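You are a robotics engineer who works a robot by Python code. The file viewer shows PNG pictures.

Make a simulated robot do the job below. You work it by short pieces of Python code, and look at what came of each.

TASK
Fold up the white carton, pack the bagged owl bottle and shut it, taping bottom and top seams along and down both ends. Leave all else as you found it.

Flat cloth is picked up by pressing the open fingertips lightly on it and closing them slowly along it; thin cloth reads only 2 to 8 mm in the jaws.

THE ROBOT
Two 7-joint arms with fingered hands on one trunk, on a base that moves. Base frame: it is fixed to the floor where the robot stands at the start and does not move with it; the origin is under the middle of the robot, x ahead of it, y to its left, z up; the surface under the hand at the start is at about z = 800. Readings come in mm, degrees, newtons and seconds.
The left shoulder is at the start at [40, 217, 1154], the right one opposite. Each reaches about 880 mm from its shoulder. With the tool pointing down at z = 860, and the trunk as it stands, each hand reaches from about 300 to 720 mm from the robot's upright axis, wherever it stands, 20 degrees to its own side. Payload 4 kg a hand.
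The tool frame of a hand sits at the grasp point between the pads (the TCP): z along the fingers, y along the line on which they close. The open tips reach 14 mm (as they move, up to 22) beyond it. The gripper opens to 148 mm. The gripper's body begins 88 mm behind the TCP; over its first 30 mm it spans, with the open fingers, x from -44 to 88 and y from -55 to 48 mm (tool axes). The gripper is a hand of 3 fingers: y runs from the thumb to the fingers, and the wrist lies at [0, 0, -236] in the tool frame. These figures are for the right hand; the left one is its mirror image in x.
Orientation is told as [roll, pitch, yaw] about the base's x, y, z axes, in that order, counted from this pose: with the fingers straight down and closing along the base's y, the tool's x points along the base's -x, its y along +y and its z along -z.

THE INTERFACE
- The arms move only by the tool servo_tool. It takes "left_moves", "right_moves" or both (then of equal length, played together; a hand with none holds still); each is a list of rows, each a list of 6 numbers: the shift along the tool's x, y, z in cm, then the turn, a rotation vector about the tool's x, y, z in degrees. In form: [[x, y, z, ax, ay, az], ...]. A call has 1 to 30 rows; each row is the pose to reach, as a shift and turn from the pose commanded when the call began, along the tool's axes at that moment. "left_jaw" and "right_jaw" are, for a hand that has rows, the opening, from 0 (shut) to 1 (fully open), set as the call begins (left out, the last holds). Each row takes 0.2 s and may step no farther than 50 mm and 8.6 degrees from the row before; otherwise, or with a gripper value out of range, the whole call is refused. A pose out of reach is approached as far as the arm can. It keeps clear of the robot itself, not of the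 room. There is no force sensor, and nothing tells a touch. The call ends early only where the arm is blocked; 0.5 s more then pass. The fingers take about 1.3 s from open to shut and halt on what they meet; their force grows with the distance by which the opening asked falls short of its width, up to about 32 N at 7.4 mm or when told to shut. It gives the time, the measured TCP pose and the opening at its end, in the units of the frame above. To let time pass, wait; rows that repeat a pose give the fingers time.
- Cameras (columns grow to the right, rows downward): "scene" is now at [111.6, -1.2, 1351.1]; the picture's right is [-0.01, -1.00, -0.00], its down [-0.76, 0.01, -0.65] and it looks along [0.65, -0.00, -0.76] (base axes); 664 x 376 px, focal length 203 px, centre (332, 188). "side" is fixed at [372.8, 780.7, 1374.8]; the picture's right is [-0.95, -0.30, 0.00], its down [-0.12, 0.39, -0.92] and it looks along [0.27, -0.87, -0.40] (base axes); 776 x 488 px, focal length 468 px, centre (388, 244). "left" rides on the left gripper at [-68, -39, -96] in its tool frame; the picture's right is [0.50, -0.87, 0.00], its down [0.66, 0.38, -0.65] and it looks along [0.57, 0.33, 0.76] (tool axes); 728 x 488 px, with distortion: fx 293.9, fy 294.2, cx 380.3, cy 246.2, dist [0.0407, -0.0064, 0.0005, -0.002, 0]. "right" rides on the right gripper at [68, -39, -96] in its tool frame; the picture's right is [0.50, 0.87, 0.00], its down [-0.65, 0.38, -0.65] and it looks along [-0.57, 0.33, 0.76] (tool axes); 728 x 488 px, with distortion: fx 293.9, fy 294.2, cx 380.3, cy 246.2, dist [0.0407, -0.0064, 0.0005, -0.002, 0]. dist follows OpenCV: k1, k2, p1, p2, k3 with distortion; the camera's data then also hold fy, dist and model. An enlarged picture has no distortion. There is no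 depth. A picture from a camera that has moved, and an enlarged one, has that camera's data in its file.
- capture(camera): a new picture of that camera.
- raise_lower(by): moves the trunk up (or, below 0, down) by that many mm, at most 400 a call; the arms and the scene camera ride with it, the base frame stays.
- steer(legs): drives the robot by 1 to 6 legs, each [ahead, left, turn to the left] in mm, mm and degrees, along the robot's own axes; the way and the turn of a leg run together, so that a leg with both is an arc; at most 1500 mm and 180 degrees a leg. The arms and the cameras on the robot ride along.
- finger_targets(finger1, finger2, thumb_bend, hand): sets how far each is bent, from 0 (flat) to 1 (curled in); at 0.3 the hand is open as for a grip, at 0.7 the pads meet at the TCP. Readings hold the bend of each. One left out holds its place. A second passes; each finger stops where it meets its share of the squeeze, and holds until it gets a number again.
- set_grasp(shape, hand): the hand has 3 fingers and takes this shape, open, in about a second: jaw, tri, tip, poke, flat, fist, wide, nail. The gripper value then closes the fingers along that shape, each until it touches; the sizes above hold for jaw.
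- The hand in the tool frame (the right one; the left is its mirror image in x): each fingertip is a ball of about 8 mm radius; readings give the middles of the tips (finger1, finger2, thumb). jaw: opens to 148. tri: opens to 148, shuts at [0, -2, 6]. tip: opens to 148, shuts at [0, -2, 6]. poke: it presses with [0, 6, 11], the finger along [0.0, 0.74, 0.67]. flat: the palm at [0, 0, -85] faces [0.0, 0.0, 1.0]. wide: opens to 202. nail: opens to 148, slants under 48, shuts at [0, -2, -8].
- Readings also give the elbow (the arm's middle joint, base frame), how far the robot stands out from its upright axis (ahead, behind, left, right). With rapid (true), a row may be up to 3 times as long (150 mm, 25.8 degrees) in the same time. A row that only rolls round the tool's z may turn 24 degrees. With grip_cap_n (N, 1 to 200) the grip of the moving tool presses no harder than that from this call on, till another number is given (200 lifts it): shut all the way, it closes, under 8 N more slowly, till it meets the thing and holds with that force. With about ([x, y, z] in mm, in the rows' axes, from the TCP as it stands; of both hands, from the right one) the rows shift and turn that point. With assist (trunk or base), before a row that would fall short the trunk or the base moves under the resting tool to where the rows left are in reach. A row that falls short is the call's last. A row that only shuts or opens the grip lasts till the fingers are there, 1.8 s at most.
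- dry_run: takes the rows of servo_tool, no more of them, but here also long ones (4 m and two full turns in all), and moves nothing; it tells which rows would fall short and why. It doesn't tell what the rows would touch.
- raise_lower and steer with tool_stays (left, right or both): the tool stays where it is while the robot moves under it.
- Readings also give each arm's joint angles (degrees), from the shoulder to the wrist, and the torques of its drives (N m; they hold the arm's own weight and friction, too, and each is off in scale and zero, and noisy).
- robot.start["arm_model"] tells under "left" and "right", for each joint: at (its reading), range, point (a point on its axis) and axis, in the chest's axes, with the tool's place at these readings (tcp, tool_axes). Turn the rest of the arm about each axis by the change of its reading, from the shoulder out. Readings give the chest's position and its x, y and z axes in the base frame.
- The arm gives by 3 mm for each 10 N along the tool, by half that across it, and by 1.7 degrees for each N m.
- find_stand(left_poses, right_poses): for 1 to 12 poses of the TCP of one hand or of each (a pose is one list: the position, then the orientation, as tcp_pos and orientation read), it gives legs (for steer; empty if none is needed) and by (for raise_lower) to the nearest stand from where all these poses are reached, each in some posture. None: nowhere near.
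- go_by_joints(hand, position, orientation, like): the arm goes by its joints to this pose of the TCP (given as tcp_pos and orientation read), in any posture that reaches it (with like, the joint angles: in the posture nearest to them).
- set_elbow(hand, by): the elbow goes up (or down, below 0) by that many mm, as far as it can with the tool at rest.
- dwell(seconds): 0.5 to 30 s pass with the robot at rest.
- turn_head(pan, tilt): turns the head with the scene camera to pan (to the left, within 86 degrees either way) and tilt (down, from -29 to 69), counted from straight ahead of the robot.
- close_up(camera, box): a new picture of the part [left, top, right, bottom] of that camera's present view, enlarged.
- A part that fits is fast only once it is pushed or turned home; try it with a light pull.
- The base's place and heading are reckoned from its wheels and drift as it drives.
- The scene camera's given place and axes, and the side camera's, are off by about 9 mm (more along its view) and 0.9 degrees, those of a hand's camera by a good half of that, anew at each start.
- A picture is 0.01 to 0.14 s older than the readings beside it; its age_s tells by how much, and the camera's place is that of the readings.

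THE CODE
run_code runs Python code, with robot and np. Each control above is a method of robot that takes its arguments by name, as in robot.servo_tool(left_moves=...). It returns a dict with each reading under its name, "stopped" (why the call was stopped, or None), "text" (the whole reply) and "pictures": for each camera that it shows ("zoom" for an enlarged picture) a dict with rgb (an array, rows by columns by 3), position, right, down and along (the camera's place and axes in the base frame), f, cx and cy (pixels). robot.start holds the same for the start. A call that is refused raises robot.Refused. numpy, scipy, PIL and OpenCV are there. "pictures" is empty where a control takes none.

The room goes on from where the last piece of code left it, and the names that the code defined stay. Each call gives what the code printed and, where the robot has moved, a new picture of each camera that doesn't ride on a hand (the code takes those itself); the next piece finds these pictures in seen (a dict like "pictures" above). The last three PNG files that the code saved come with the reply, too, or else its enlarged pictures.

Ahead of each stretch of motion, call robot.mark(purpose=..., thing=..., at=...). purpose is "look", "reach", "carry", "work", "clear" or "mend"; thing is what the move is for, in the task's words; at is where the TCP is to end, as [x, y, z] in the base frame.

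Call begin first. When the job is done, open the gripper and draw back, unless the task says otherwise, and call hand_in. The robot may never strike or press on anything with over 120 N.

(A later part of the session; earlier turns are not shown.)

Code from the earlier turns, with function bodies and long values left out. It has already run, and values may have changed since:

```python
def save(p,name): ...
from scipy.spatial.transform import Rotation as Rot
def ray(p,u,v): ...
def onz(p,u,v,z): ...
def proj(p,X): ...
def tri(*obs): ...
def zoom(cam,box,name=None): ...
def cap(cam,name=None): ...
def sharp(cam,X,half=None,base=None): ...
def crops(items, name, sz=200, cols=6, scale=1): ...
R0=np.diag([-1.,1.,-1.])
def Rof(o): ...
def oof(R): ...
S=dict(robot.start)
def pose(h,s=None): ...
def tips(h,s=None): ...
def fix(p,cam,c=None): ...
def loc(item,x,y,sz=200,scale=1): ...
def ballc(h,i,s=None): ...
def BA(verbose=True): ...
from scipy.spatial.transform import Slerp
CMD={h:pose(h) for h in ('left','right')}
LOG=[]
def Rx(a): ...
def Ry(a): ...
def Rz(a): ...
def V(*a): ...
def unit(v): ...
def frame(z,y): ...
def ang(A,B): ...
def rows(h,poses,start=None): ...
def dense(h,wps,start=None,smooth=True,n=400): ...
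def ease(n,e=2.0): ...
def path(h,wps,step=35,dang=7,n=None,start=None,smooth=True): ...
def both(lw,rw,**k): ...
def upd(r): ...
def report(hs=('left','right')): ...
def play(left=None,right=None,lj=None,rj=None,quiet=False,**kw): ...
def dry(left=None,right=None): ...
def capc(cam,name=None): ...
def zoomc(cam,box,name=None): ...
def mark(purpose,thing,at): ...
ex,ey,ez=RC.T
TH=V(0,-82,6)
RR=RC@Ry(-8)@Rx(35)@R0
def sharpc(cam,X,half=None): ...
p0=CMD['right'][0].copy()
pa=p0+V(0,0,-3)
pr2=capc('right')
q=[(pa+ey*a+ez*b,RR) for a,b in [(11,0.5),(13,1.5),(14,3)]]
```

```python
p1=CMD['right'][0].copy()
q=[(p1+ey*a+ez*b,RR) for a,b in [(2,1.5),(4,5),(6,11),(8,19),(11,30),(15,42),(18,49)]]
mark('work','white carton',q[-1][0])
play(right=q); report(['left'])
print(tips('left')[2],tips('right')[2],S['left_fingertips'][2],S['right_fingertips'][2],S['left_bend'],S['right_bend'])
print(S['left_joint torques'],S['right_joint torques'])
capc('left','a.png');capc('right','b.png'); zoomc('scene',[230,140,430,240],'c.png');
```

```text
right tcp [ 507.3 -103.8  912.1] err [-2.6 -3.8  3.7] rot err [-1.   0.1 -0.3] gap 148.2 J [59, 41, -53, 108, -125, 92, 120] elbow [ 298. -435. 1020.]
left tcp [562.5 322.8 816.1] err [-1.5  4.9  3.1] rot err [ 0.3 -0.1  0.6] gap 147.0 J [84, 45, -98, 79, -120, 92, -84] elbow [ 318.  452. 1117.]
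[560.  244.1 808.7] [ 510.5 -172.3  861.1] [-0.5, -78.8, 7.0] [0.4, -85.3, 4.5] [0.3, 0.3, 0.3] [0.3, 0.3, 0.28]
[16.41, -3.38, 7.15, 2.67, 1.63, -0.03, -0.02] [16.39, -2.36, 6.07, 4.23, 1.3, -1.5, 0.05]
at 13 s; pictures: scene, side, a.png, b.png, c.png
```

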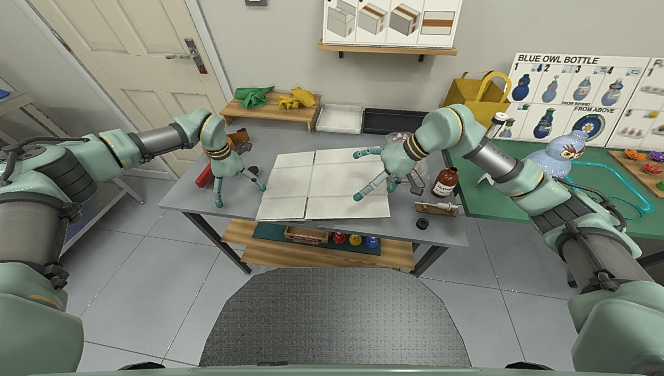

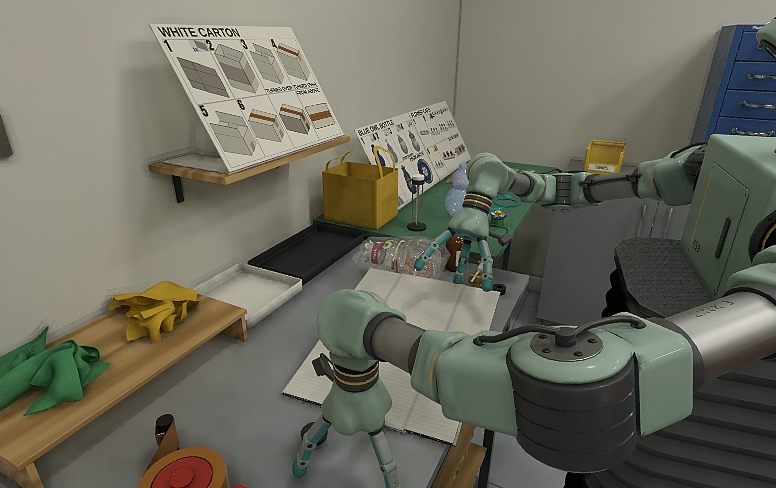

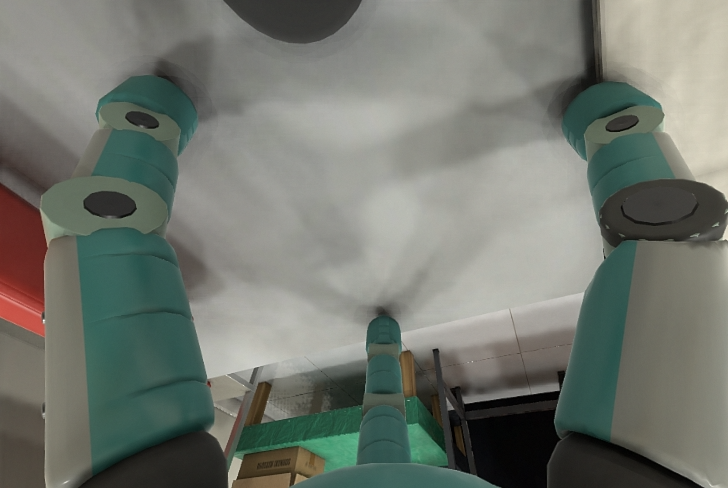

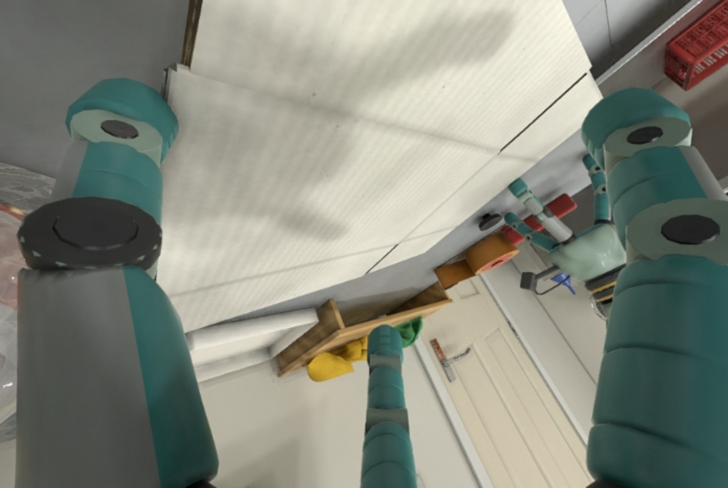

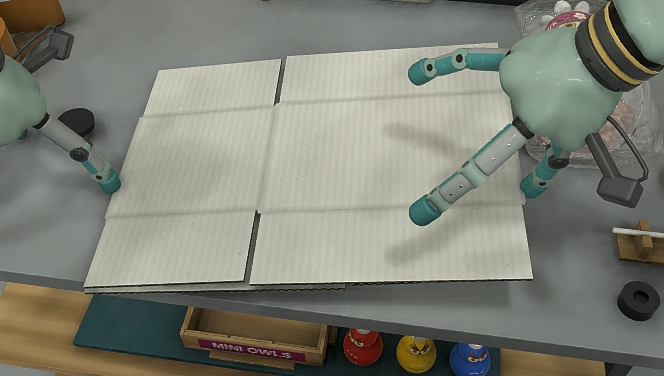

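```python
p1=CMD['right'][0].copy()
q=[(p1+ey*a+ez*b,RR) for a,b in [(3,1),(6,2),(9,4),(12,6)]]
mark('work','white carton',q[-1][0])
play(right=q); report(['left'])
print(tips('left')[2],tips('right')[2],S['left_fingertips'][2],S['right_fingertips'][2],S['left_bend'],S['right_bend'])
print(S['left_joint torques'],S['right_joint torques'])
capc('left','a.png');capc('right','b.png'); zoomc('scene',[230,140,430,240],'c.png');
```

```text
right tcp [509.2 -96.1 917.1] err [-1.3 -8.   2.7] rot err [-2.1  0.2 -0.8] gap 148.2 J [61, 39, -54, 108, -127, 94, 122] elbow [ 309. -427. 1026.]
left tcp [563.7 327.1 818.1] err [-0.3  9.2  5.1] rot err [ 0.4 -0.2  1. ] gap 146.9 J [84, 45, -98, 79, -120, 92, -85] elbow [ 320.  454. 1118.]
[560.9 249.7 810.5] [ 511.7 -165.5  867.4] [0.4, -77.5, 7.1] [0.4, -85.3, 4.5] [0.3, 0.3, 0.3] [0.3, 0.3, 0.29]
[14.93, -7.9, 7.85, 5.15, 3.23, -0.09, -0.06] [16.35, -8.0, 5.95, 5.07, 2.11, -2.56, 0.03]
at 14 s; pictures: scene, side, a.png, b.png, c.png
```

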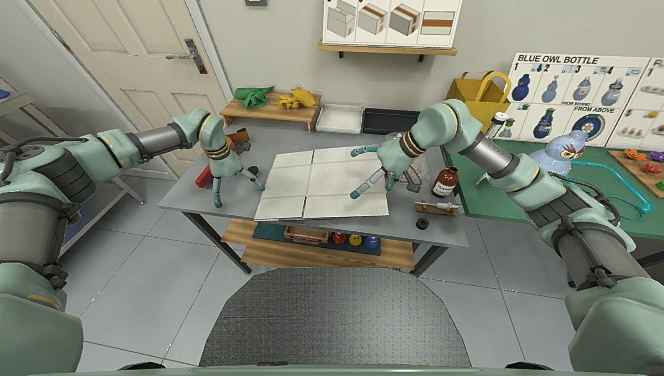

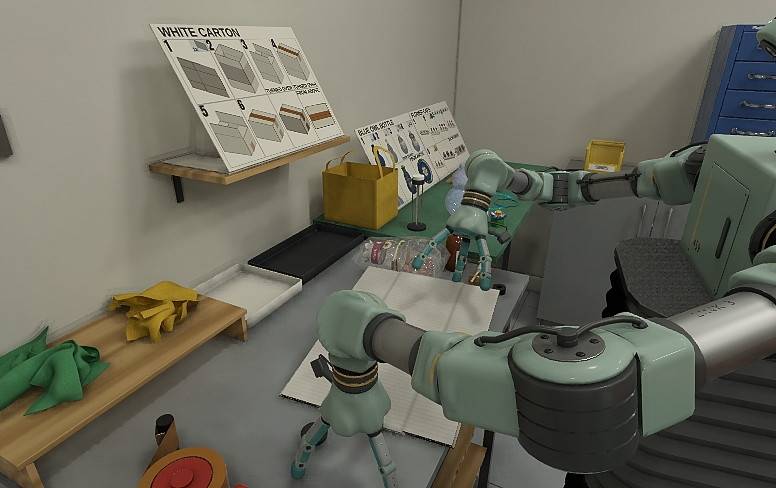

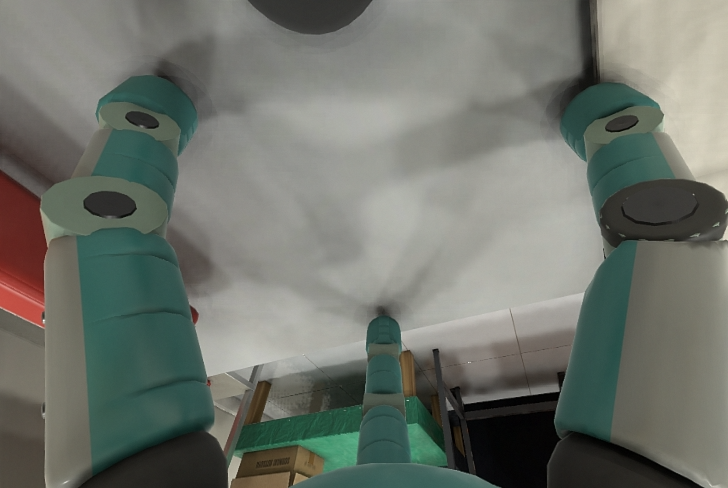

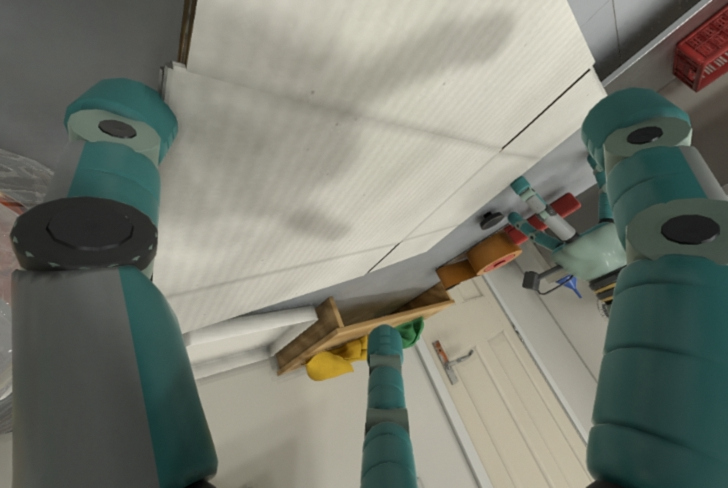

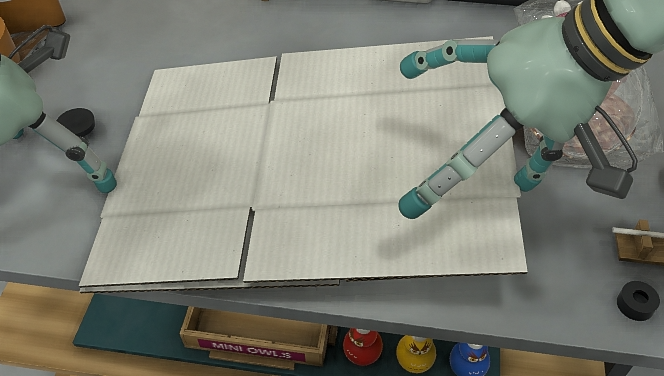

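```python
za=zoomc('scene',[250,200,360,235],'a.png'); zb3=zoomc('right',[480,20,640,127],'b.png'); zc3=zoomc('side',[270,330,400,410],'c.png')
```

```text
at 14 s; pictures: a.png, b.png, c.png
```

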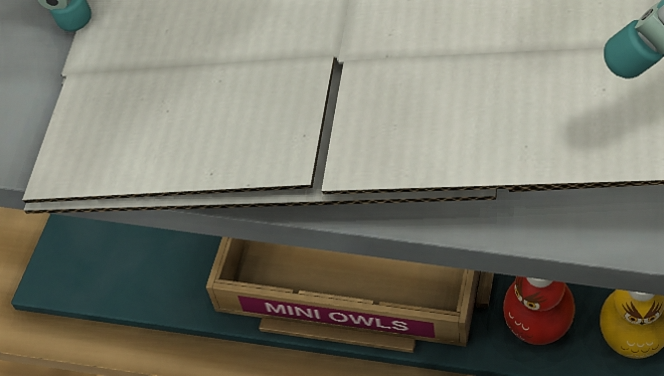

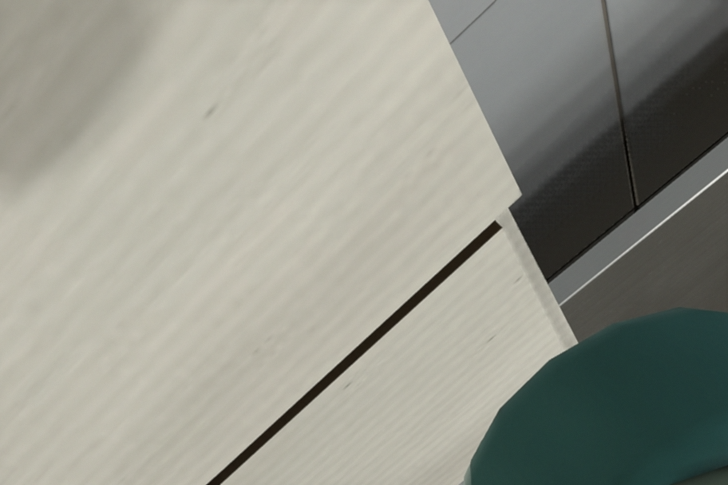

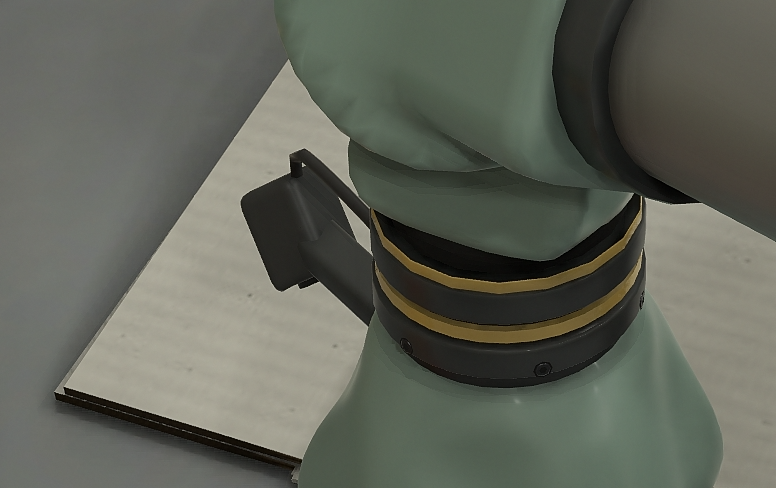

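```python
CMD['right']=(CMD['right'][0]+V(-1.3,0.5,3.6),CMD['right'][1]); CMD['left']=(CMD['left'][0]+V(-1.4,1.8,3.7),CMD['left'][1])
t0=CMD['right'][0]+RR@TH; print(t0)
w=[(t0+V(-8,-12,-4)-RR@TH,RR),(V(490,-172,838)-RR@TH,RR),(V(471,-173,812)-RR@TH,RR),(V(470,-184,810)-RR@TH,RR)]
mark('carry','white carton',w[-1][0])
play(right=path('right',w,step=12))
z=zoomc('scene',[230,140,430,240],'c.png'); capc('right','b.png')
print(tips('right'))
```

```text
[ 513.3 -151.6  866.6]
right tcp [ 466.4 -120.7  861. ] err [ 0.5 -0.7 -0.4] rot err [-0.4  0.1 -0.3] gap 147.4 J [49, 46, -52, 115, -127, 86, 122] elbow [ 259. -461.  990.]
[[ 395.5  -79.4  868.9]
 [ 536.6  -86.9  888.7]
 [ 470.1 -181.   811.2]]
at 17 s; pictures: scene, side, c.png, b.png
```

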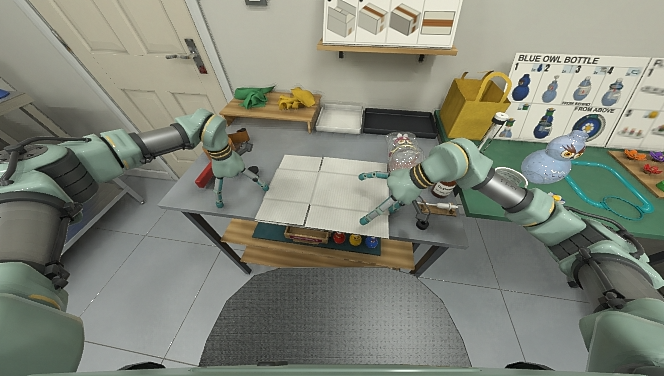

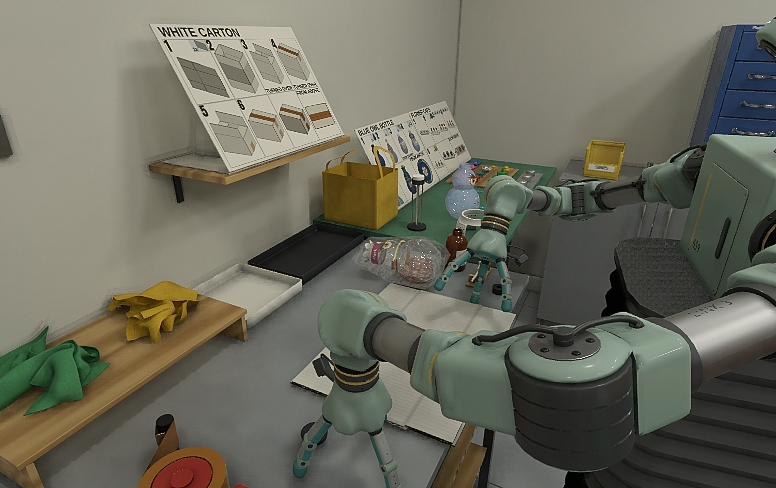

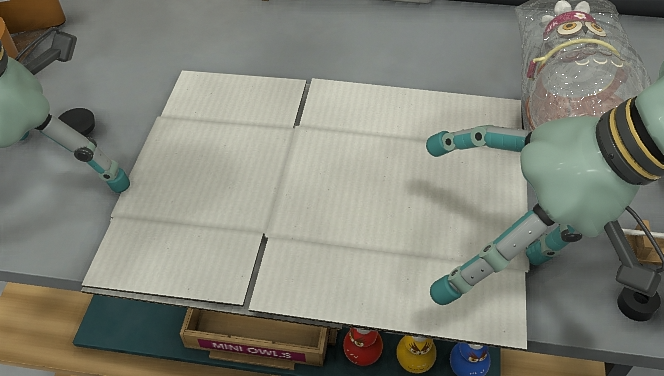

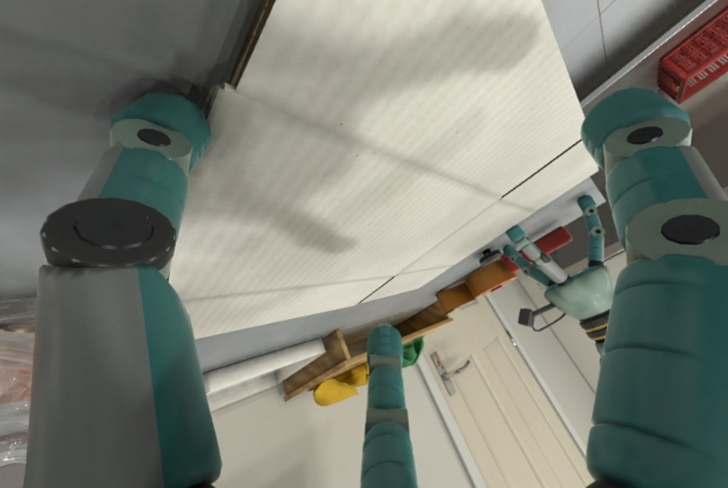

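```python
pts={'Dnear':onz(z,249,307,811),'nearR':onz(z,527,347,811),'Dfar':onz(z,312,79,811),'nearL':onz(z,82,286,806),'farL':onz(z,183,71,806),'crease':onz(z,265,235,811)}
print(pts)
prr=capc('right'); print(onz(prr,505,197,811),onz(prr,584,138,811),onz(prr,226,85,811),onz(prr,543,2,811))
d=pts['Dnear']-pts['nearR']; print(np.degrees(np.arctan2(-d[0],d[1]))); d=pts['Dfar']-pts['Dnear']; print(np.degrees(np.arctan2(d[1],d[0])))
AM=robot.start['arm_model']
def fk(h,q,chest=None,axes=None):
    m=AM[h]; R=np.eye(3); t=np.zeros(3); pts=[];axs=[]
    for i in range(7):
        p=np.array(m['point'][i]); a=unit(m['axis'][i])
        pts.append(R@p+t); axs.append(R@a)
        Ri=Rot.from_rotvec(a*np.radians(q[i]-m['at'][i])).as_matrix()
        t=t+R@(p-Ri@p); R=R@Ri
    C=np.array(S['chest axes']).T if axes is None else axes; c=np.array(S['chest position']) if chest is None else np.array(chest)
    T=np.array(m['tool_axes']).T
    return c+C@(R@np.array(m['tcp'])+t), C@R@T, c+np.array(pts)@C.T, np.array(axs)@C.T
for h in ('left','right'):
    p,R,P,A=fk(h,S[h+'_joint angles']); print(p-pose(h)[0],ang(R,pose(h)[1]),P[3],S[h+'_elbow'],P[5])
sd=capc('side'); sc=capc('scene')
print('platform',[onz(sc,330,266,zz) for zz in (900,950,1000)],[onz(sd,616,250,zz) for zz in (900,950,1000)])
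zoomc('side',[560,200,776,380],'a.png')
```

```text
{'Dnear': array([414.2,  84.5, 811. ]), 'nearR': array([ 374. , -156.8,  811. ]), 'Dfar': array([720.2,  35. , 811. ]), 'nearL': array([440. , 241.9, 806. ]), 'farL': array([742. , 192.5, 806. ]), 'crease': array([493.2,  75.5, 811. ])}
[489.9  81.9 811. ] [416.4  90.3 811. ] [ 448.8 -172.6  811. ] [384.9 -74.9 811. ]
-9.45560746693984
-9.184297595614025
[-2.6  0.8  4.1] 0.12451634115599236 [ 319.9  453.1 1118.7] [321.0, 453.2, 1120.8] [ 557.6  321.1 1054.7]
[-4.2  2.5  3.1] 0.2399544981192388 [ 256.2 -460.6  990.9] [259.0, -461.1, 990.2] [ 428.1 -250.2 1056.3]
platform [array([265.1,   8.5, 900. ]), array([247.8,   7.8, 950. ]), array([ 230.4,    7.1, 1000. ])] [array([ 162. , -384.4,  900. ]), array([ 184.2, -262.8,  950. ]), array([ 206.3, -141.1, 1000. ])]
at 17 s; pictures: a.png
```

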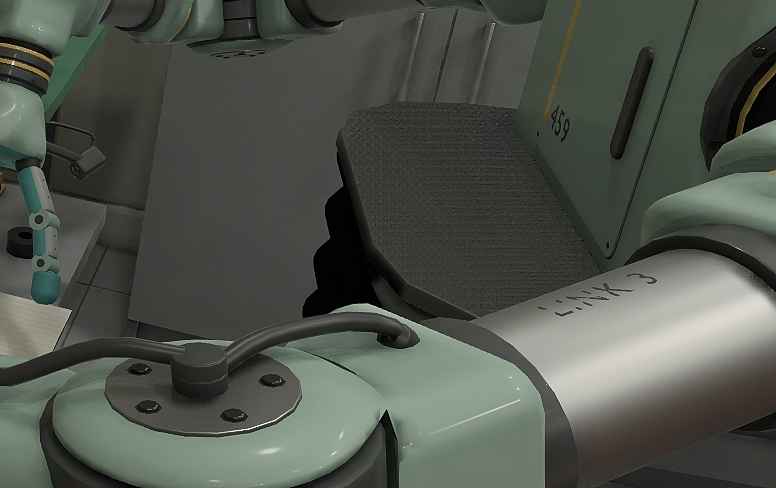

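```python
YAW=-9.3; RC=Rz(YAW); ex,ey,ez=RC.T; O=V(415,87,0)
def C(u,v,z): return O+u*ex+v*ey+z*ez
def Rflap(t): # right hand, two fingers on the near side, wrist leaning t deg toward the robot
    t=np.radians(t); return frame(np.sin(t)*ex-np.cos(t)*ez,-np.cos(t)*ex-np.sin(t)*ez)
FM=V(0,25,6)
RF=Rflap(20)
def fl(u,v,z,R=None):
    R=RF if R is None else R
    return (C(u,v,z)-R@FM,R)
def edge(phi,Rr=77.5):
    f=np.radians(phi); return 81-Rr*np.cos(f)-9.4, 805+Rr*np.sin(f)-3.4
pR,RRc=CMD['right']
wr=[(pR+V(0,0,35),RRc),(fl(-22,-170,880)[0],Slerp([0,1],Rot.from_matrix([RRc,RF]))(.75).as_matrix()),fl(-24,-155,835),fl(-20,-155,803)]
RL=RC@R0; pLc=CMD['left'][0]
wl=[(pLc+V(0,0,30),CMD['left'][1]),(C(145,150,860),RL),(C(150,35,845),RL),(C(150,22,819),RL)]
q=both(wl,wr); print(len(q['left']))
dry(**q)
ex_=[fl(edge(f)[0],-155,edge(f)[1]) for f in (0,30,70)]+[fl(58,-60,845),fl(58,0,960),fl(58,100,1005),fl(58,180,985)]
dry(right=q['right'][::2]+[q['right'][-1]]+ex_);
```

```text
18
every row is in reach
left fingertips at the last pose, as now bent (base frame): [[643.0, 113.0, 811.0], [503.0, 136.0, 811.0], [553.0, -3.0, 814.0]]
right fingertips at the last pose, as now bent (base frame): [[344.0, -130.0, 796.0], [367.0, 10.0, 796.0], [466.0, -78.0, 835.0]]
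right hand would fall short: row 17 (row 17: joint 2 at its end (1 is at the shoulder); short by 42.0 mm and 0.0 degrees; no clear posture reaches the last pose from here; it does with the base 71.0 mm ahead and 71.0 to the left; it does with the tool turned by [14.0, -2.0, 5.0] degrees about the base axes; with assist the robot looks for a place from which the rows are in reach)
right fingertips at the last pose, as now bent (base frame): [[475.0, 188.0, 979.0], [497.0, 328.0, 979.0], [597.0, 240.0, 1018.0]]
at 17 s; pictures: scene, side
```

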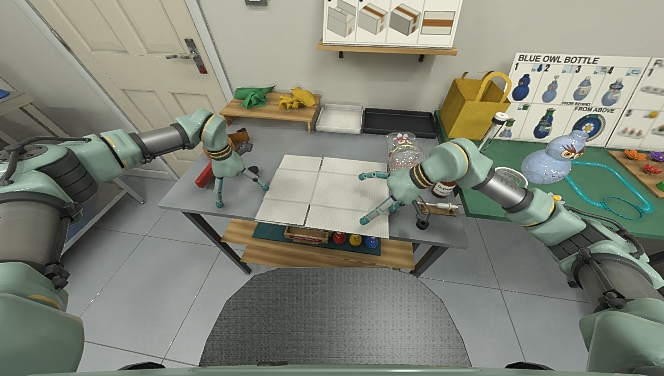

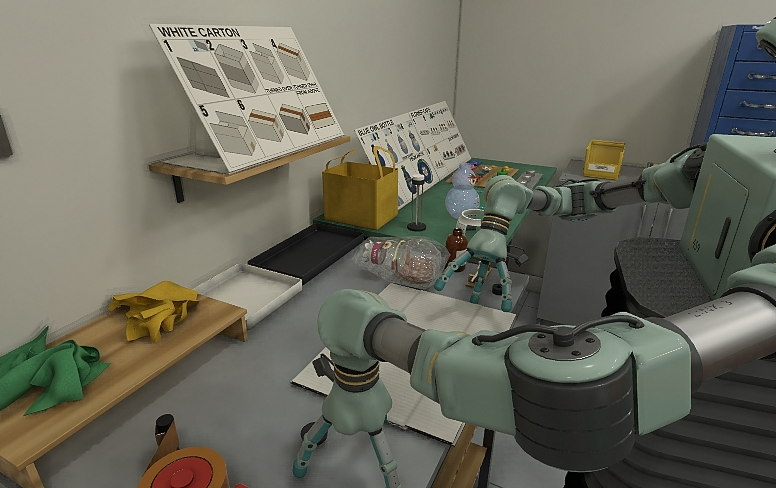

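```python
mark('reach','white carton flap',wr[-1][0])
play(**q,rj=0.568)
print(tips('left'),tips('right'),S['right_fingertips'],S['right_bend'],S['left_joint torques'])
pr3=capc('right','a.png'); z=zoomc('scene',[270,160,420,250],'b.png'); zs3=zoomc('side',[420,260,560,400],'c.png')
```

```text
left tcp [567.3  84.9 823.9] err [0.7 0.4 4.9] rot err [-1.  -0.   0.2] gap 148.0 J [82, 18, -95, 76, -124, 96, -71] elbow [ 389.  303. 1104.]
right tcp [391.2 -65.  816.7] err [-0.2  1.2 -0.5] rot err [ 0.2 -0.1  0.1] gap 83.3 J [86, 19, -112, 130, -159, 106, 93] elbow [ 395. -307. 1117.]
[[644.1 114.3 816.9]
 [502.9 136.4 817. ]
 [554.    3.8 819.3]] [[ 363.2 -104.2  802.5]
 [ 376.7  -19.1  802.4]
 [ 439.2  -72.2  828.6]] [[43.2, 24.9, 5.9], [-42.9, 25.3, 6.1], [-0.6, -49.7, 5.5]] [0.47, 0.48, 0.47] [12.81, -2.25, 3.16, 1.58, 0.02, -0.26, -0.04]
at 22 s; pictures: scene, side, a.png, b.png, c.png
```

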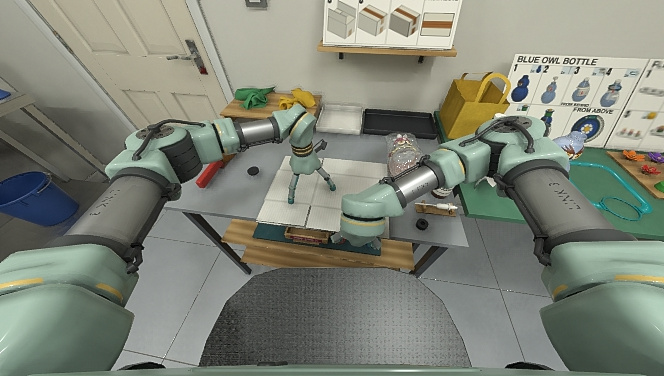

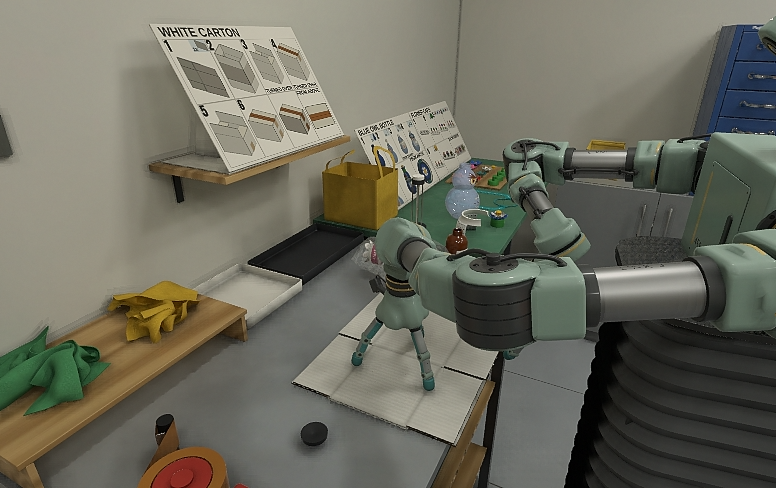

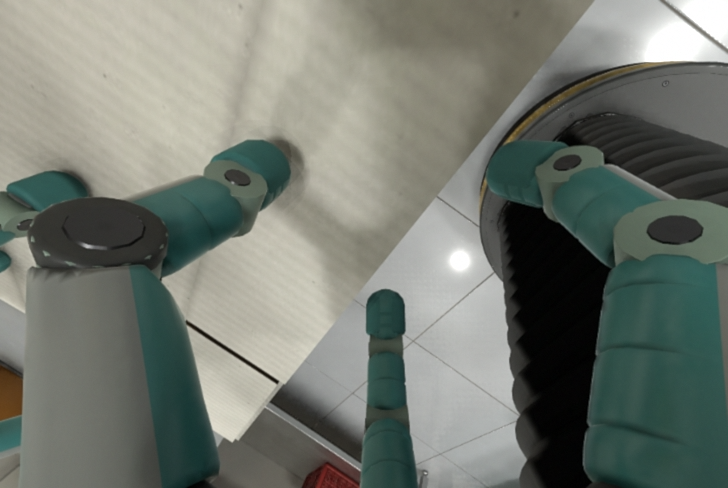

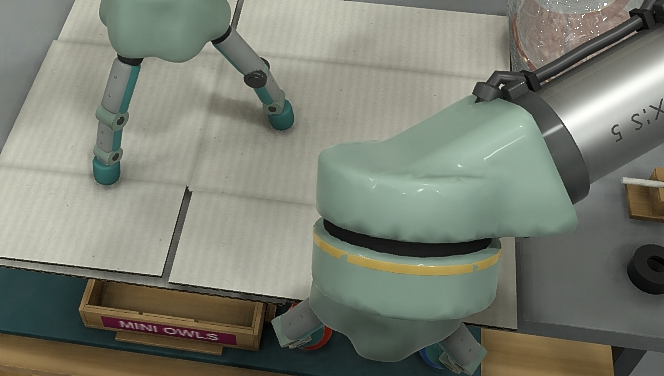

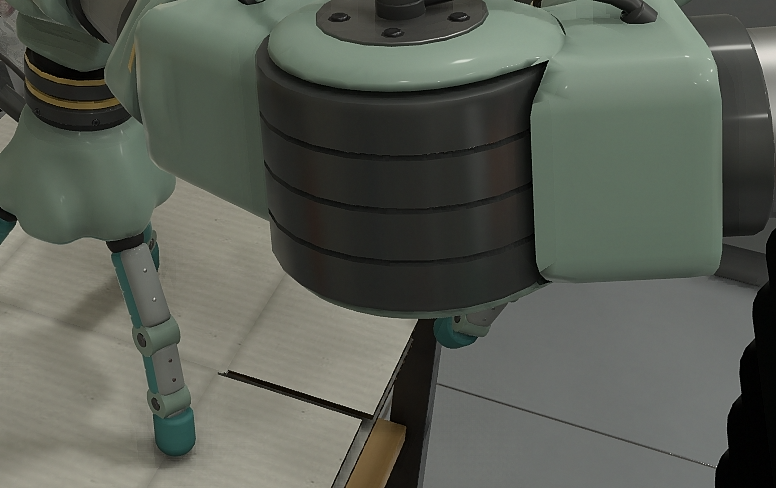

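```python
def uvz(X): X=np.array(X)-O; return V(X@ex,X@ey,X[2])
for zz in (808,811): print([uvz(onz(pr3,u,v,zz)) for u,v in [(593,0),(440,194),(283,384),(190,322)]])
print([uvz(t) for t in tips('right')])
print(tri((pr3,283,384),(z,169,284),(zs3,374,415)))
print(uvz(tri((pr3,283,384),(z,169,284),(zs3,374,415))[0]))
```

```text
[array([  -3.5, -240.7,  808. ]), array([  -4.8, -178.6,  808. ]), array([ -4.5,   3.5, 808. ]), array([ 73.6,   3. , 808. ])]
[array([  -3.2, -240. ,  811. ]), array([  -4.5, -179.7,  811. ]), array([ -4.1,  -2.7, 811. ]), array([ 71.8,  -3.2, 811. ])]
[array([ -20.2, -197. ,  802.5]), array([ -20.7, -110.9,  802.4]), array([  49.6, -153.2,  828.6])]
(array([409.4,  82.1, 811.5]), [1.1, 1.4, 0.4])
[ -4.7  -5.7 811.5]
at 22 s; pictures: none, as the robot has not moved
```

```python
O=O-4.3*ex-3*ey
def edge(phi,Rr=77.0):
    f=np.radians(phi); return 81-Rr*np.cos(f)-9.4, 809+Rr*np.sin(f)-4
q=[fl(-11,-152,804.5),fl(-7,-152,805)]+[fl(edge(f)[0],-152,edge(f)[1]) for f in (1,5,11,18,26,33,36)]
mark('work','white carton flap',q[-1][0])
play(right=q)
print([uvz(t) for t in tips('right')],S['right_fingertips'],S['right_joint torques'])
pr3=capc('right','a.png'); z=zoomc('scene',[270,160,420,250],'b.png'); zs3=zoomc('side',[420,260,560,400],'c.png')
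```

```text
right tcp [415.7 -70.  863.4] err [-0.3  0.2 -1. ] rot err [ 0.2 -0.1  0.1] gap 83.7 J [91, 21, -106, 129, -151, 105, 88] elbow [ 391. -322. 1154.]
[array([   9.2, -195.9,  849.2]), array([   8.6, -108.9,  849.1]), array([  78.9, -151.2,  875.3])] [[44.1, 24.8, 5.9], [-42.9, 25.3, 6.1], [-0.6, -49.7, 5.5]] [16.34, 0.62, 5.81, 0.46, -0.14, -0.09, 0.01]
at 24 s; pictures: scene, side, a.png, b.png, c.png
```

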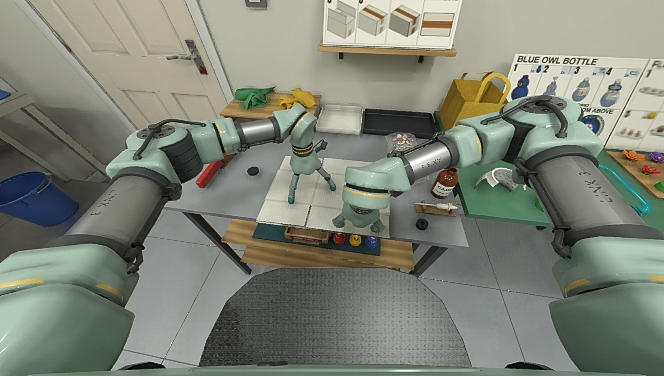

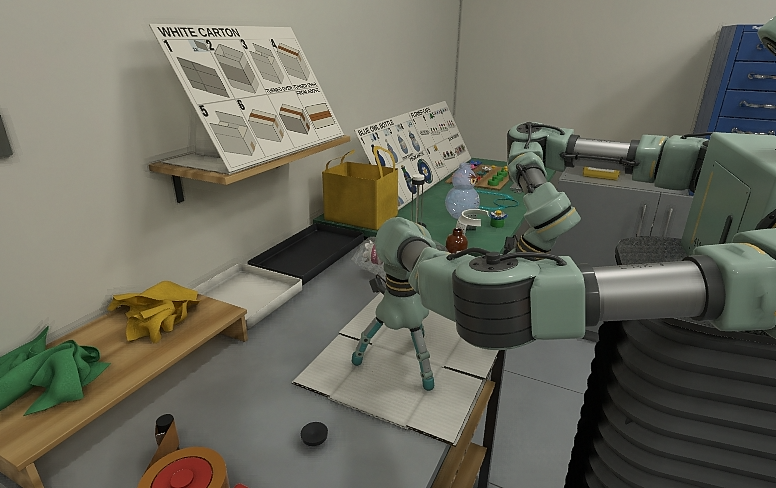

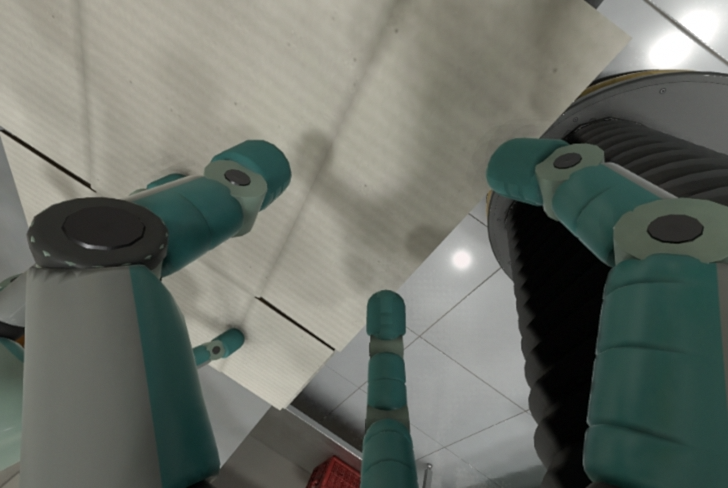

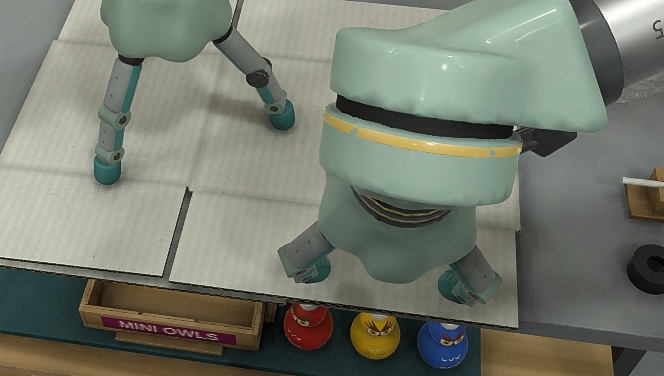

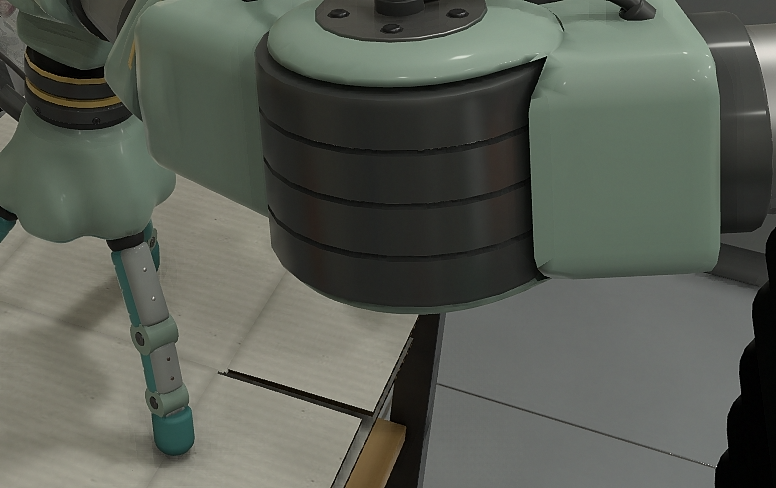

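```python
q=path('right',[fl(-15,-152,825),fl(-15,-152,804)],step=20)+[fl(u,-152,804) for u in (-10,-6,-3,-2)]
mark('mend','white carton flap',q[-1][0])
play(right=q)
print([uvz(t) for t in tips('right')],S['right_fingertips'],S['right_joint torques'],LOG[-3]['right_joint torques'])
pr3=capc('right','a.png'); zoomc('right',[400,90,620,237],'b.png'); zs3=zoomc('side',[470,320,540,400],'c.png')
print([uvz(onz(pr3,u,v,811)) for u,v in [(593,0)]])
```

```text
right tcp [403.5 -68.5 816.7] err [-1.4 -0.1 -1.5] rot err [ 0.2 -0.2  0.2] gap 84.0 J [85, 20, -111, 128, -158, 104, 91] elbow [ 392. -314. 1117.]
[array([  -3. , -196.4,  802.4]), array([  -3.7, -109.4,  802.4]), array([  66.6, -151.6,  828.7])] [[44.1, 24.8, 5.9], [-42.9, 25.3, 6.1], [-0.6, -49.7, 5.5]] [16.27, -0.36, 5.78, 1.1, -0.19, -0.09, 0.0] [15.6, 0.66, 5.5, 1.18, -0.15, -0.05, 0.0]
[array([  13.4, -238. ,  811. ])]
at 26 s; pictures: scene, side, a.png, b.png, c.png
```

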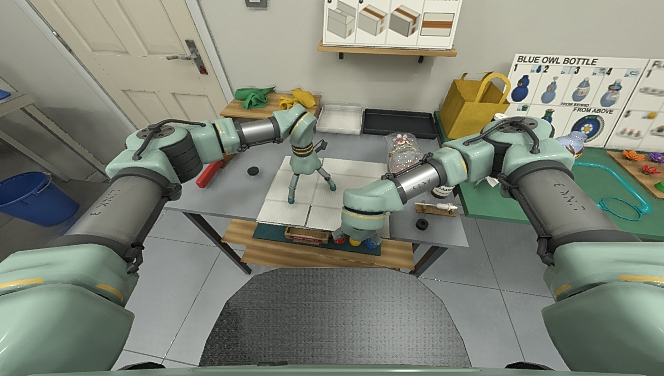

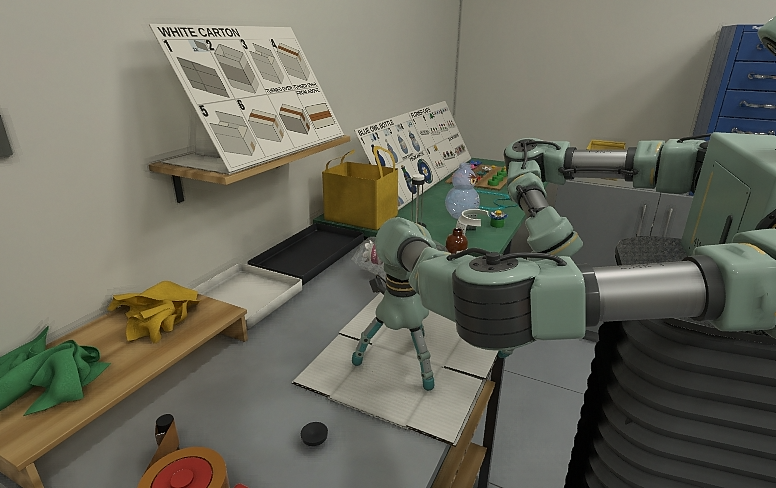

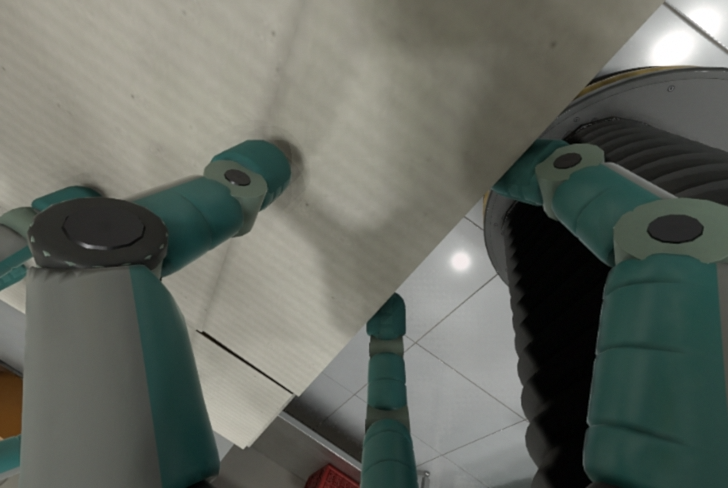

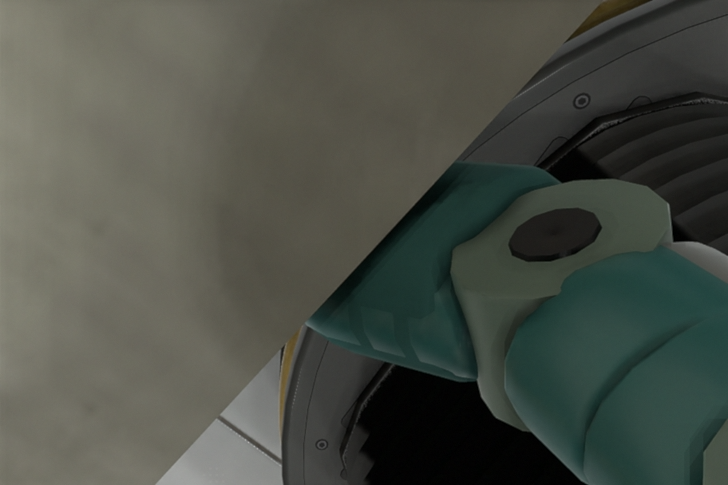

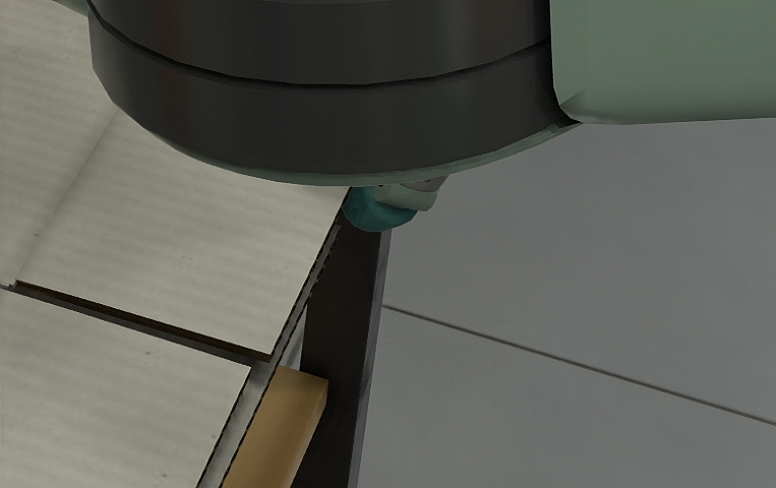

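```python
print([uvz(onz(pr3,u,v,811)) for u,v in [(663,2),(490,190),(300,395)]])
q=[fl(u,-152,zz) for u,zz in [(-1,807),(2,812),(5,819),(9,828),(14,839),(20,849),(24,853)]]
mark('work','white carton flap',q[-1][0])
play(right=q); report(['left'])
print([uvz(t) for t in tips('right')],S['right_fingertips'],S['right_joint torques'])
pr3=capc('right','a.png'); z=zoomc('scene',[270,160,420,250],'b.png'); zs3=zoomc('side',[420,260,560,400],'c.png')
```

```text
[array([   0.6, -244.4,  811. ]), array([  -0.4, -189.1,  811. ]), array([ -1.7,  -1.2, 811. ])]
right tcp [425.4 -73.8 864.1] err [-5.2 -1.2 -3.1] rot err [0.  0.2 0.6] gap 83.0 J [91, 22, -106, 127, -150, 104, 84] elbow [ 389. -332. 1155.]
left tcp [568.8  82.7 823.1] err [ 2.2 -1.8  4.1] rot err [-0.6 -0.1  0.8] gap 146.6 J [82, 18, -95, 75, -124, 96, -70] elbow [ 392.  304. 1105.]
[array([  20.4, -196.5,  852. ]), array([  17.9, -111.2,  851.4]), array([  89.2, -152.9,  875.8])] [[42.3, 23.5, 4.4], [-43.0, 25.2, 4.4], [-0.6, -49.7, 5.5]] [19.23, 1.19, 7.4, -2.07, -1.91, -0.64, 0.2]
at 28 s; pictures: scene, side, a.png, b.png, c.png
```

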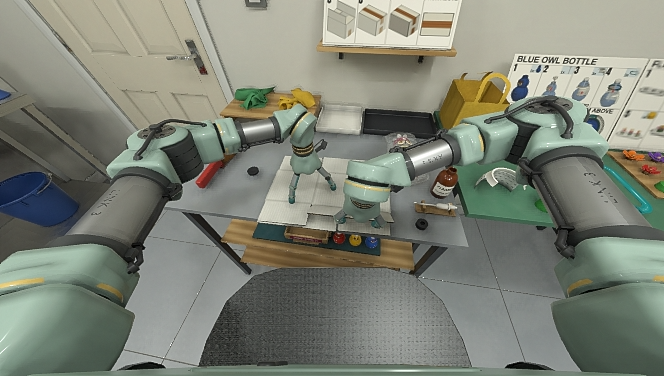

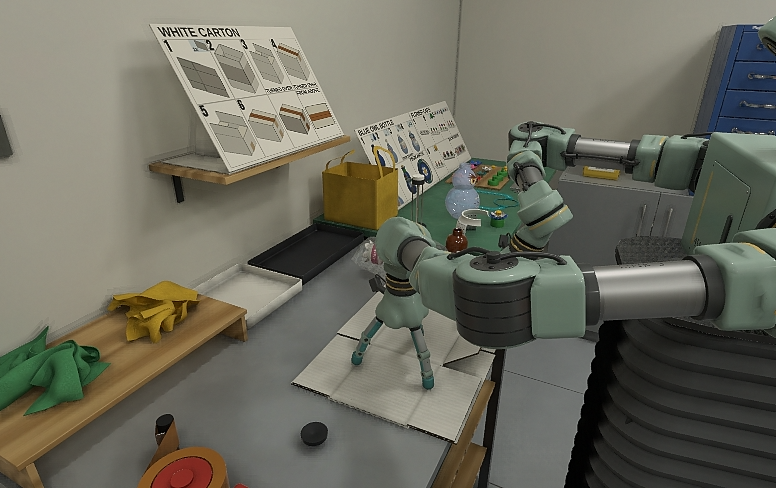

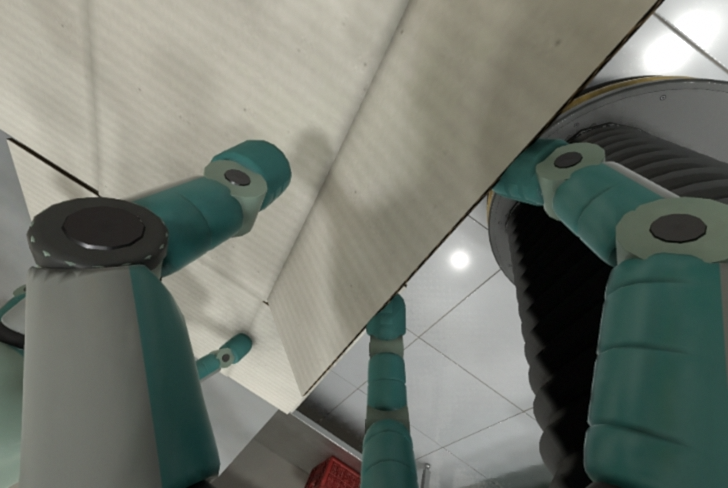

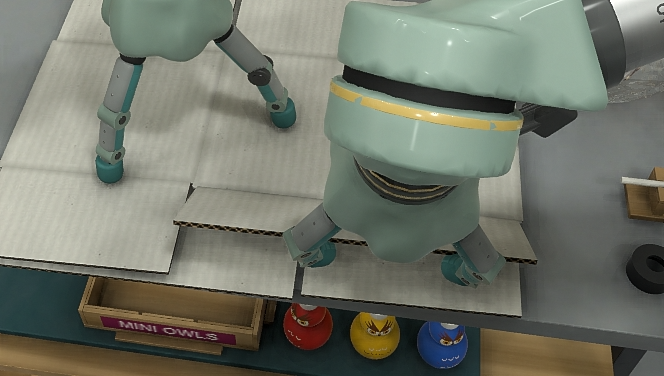

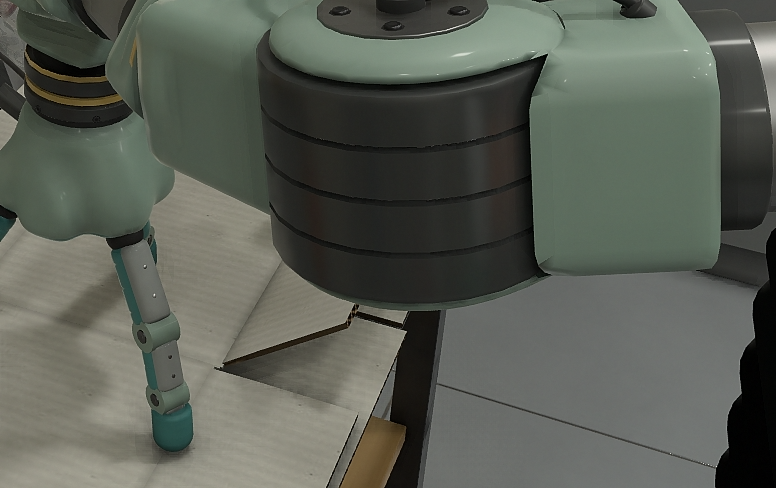

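```python
a,e=tri((pr3,303,397),(z,174,222)); print(uvz(a),e)
b,e=tri((pr3,268,302),(z,191,185),(zs3,224,364)); print(uvz(b),e)
d=uvz(a)-uvz(b); print(np.degrees(np.arctan2(d[2],-d[0])),np.linalg.norm(d))
```

```text
[ 18.6  -7.9 861.4] [0.1, 0.1]
[ 82.2  -1.8 813.6] [1.6, 1.2, 0.6]
36.902263310411726 79.82244481366595
at 28 s; pictures: none, as the robot has not moved
```

```python
def jac(h,s,X):
    p,R,P,A=fk(h,s[h+'_joint angles'],s['chest position'],np.array(s['chest axes']).T)
    return np.array([np.cross(A[i],(X-P[i])/1000) for i in range(7)])
def force(h,s,s0,X):
    J=jac(h,s,X); dt=np.array(s[h+'_joint torques'])-np.array(s0[h+'_joint torques'])
    w=1/np.array([.6,.6,.5,.4,.15,.15,.1])
    F=np.linalg.lstsq(J*w[:,None],-dt*w,rcond=None)[0]; return F,(J@F+dt).round(2).tolist()
X=tips('right')[:2].mean(0)
F,e=force('right',LOG[-1],LOG[-3],X); print(F@ex,F@ey,F[2],e)
print(force('right',LOG[6],LOG[2],tips('right',LOG[6])[2]),force('left',LOG[6],LOG[2],tips('left',LOG[6])[2]))
```

```text
-7.137739868302773 -2.2882126025926253 -1.4592551274227434 [0.1, -0.12, 0.03, -0.2, 0.04, 0.03, 0.14]
(array([ -3. , -19.1,   2.5]), [0.63, -1.11, -0.31, -0.15, -0.17, 0.11, 0.1]) (array([ 1.6, 16.2,  4.1]), [0.36, -0.03, -0.54, -0.24, 0.1, -0.01, 0.03])
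at 28 s; pictures: none, as the robot has not moved
```

```python
def onflap(phi,rad,off,v,tilt):
    f=np.radians(phi); d=V(-np.cos(f),np.sin(f)); n=V(-np.sin(f),-np.cos(f))
    c=V(83,811)+rad*d+off*n
    return fl(c[0],v,c[1],Rflap(tilt))
w=[onflap(46,74,6,-150,20),onflap(58,74,7,-149,19),onflap(70,72,8,-148,16),onflap(82,68,8,-146,8),onflap(95,64,7,-144,-3)]
q=path('right',w,step=12)
pl_=CMD['left']
mark('work','white carton flap',q[-1][0])
play(right=q,left=[(pl_[0]-V(0,0,1),pl_[1]),(pl_[0]-V(0,0,2),pl_[1])])
print([uvz(t) for t in tips('right')],S['right_fingertips'],S['right_joint torques'])
pr3=capc('right','a.png'); z=zoomc('scene',[270,160,420,250],'b.png'); zs3=zoomc('side',[420,260,560,400],'c.png')
```

```text
left tcp [568.8  82.3 823.1] err [ 2.2 -2.2  6.1] rot err [-0.8  0.   0.5] gap 147.3 J [83, 18, -95, 76, -124, 97, -71] elbow [ 392.  303. 1102.]
right tcp [490.6 -73.4 880.3] err [-1.9  1.2  0.3] rot err [0.3 0.1 0.5] gap 83.6 J [92, 23, -99, 95, -116, 98, 51] elbow [ 384. -328. 1156.]
[array([  79.4, -187.1,  875.4]), array([ 79. , -99.1, 876.6]), array([ 154.1, -142. ,  872.1])] [[43.8, 25.5, 6.1], [-44.2, 25.2, 5.3], [-0.6, -49.7, 5.5]] [19.06, 0.33, 6.71, -2.13, -0.92, -0.65, 0.24]
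at 31 s; pictures: scene, side, a.png, b.png, c.png
```

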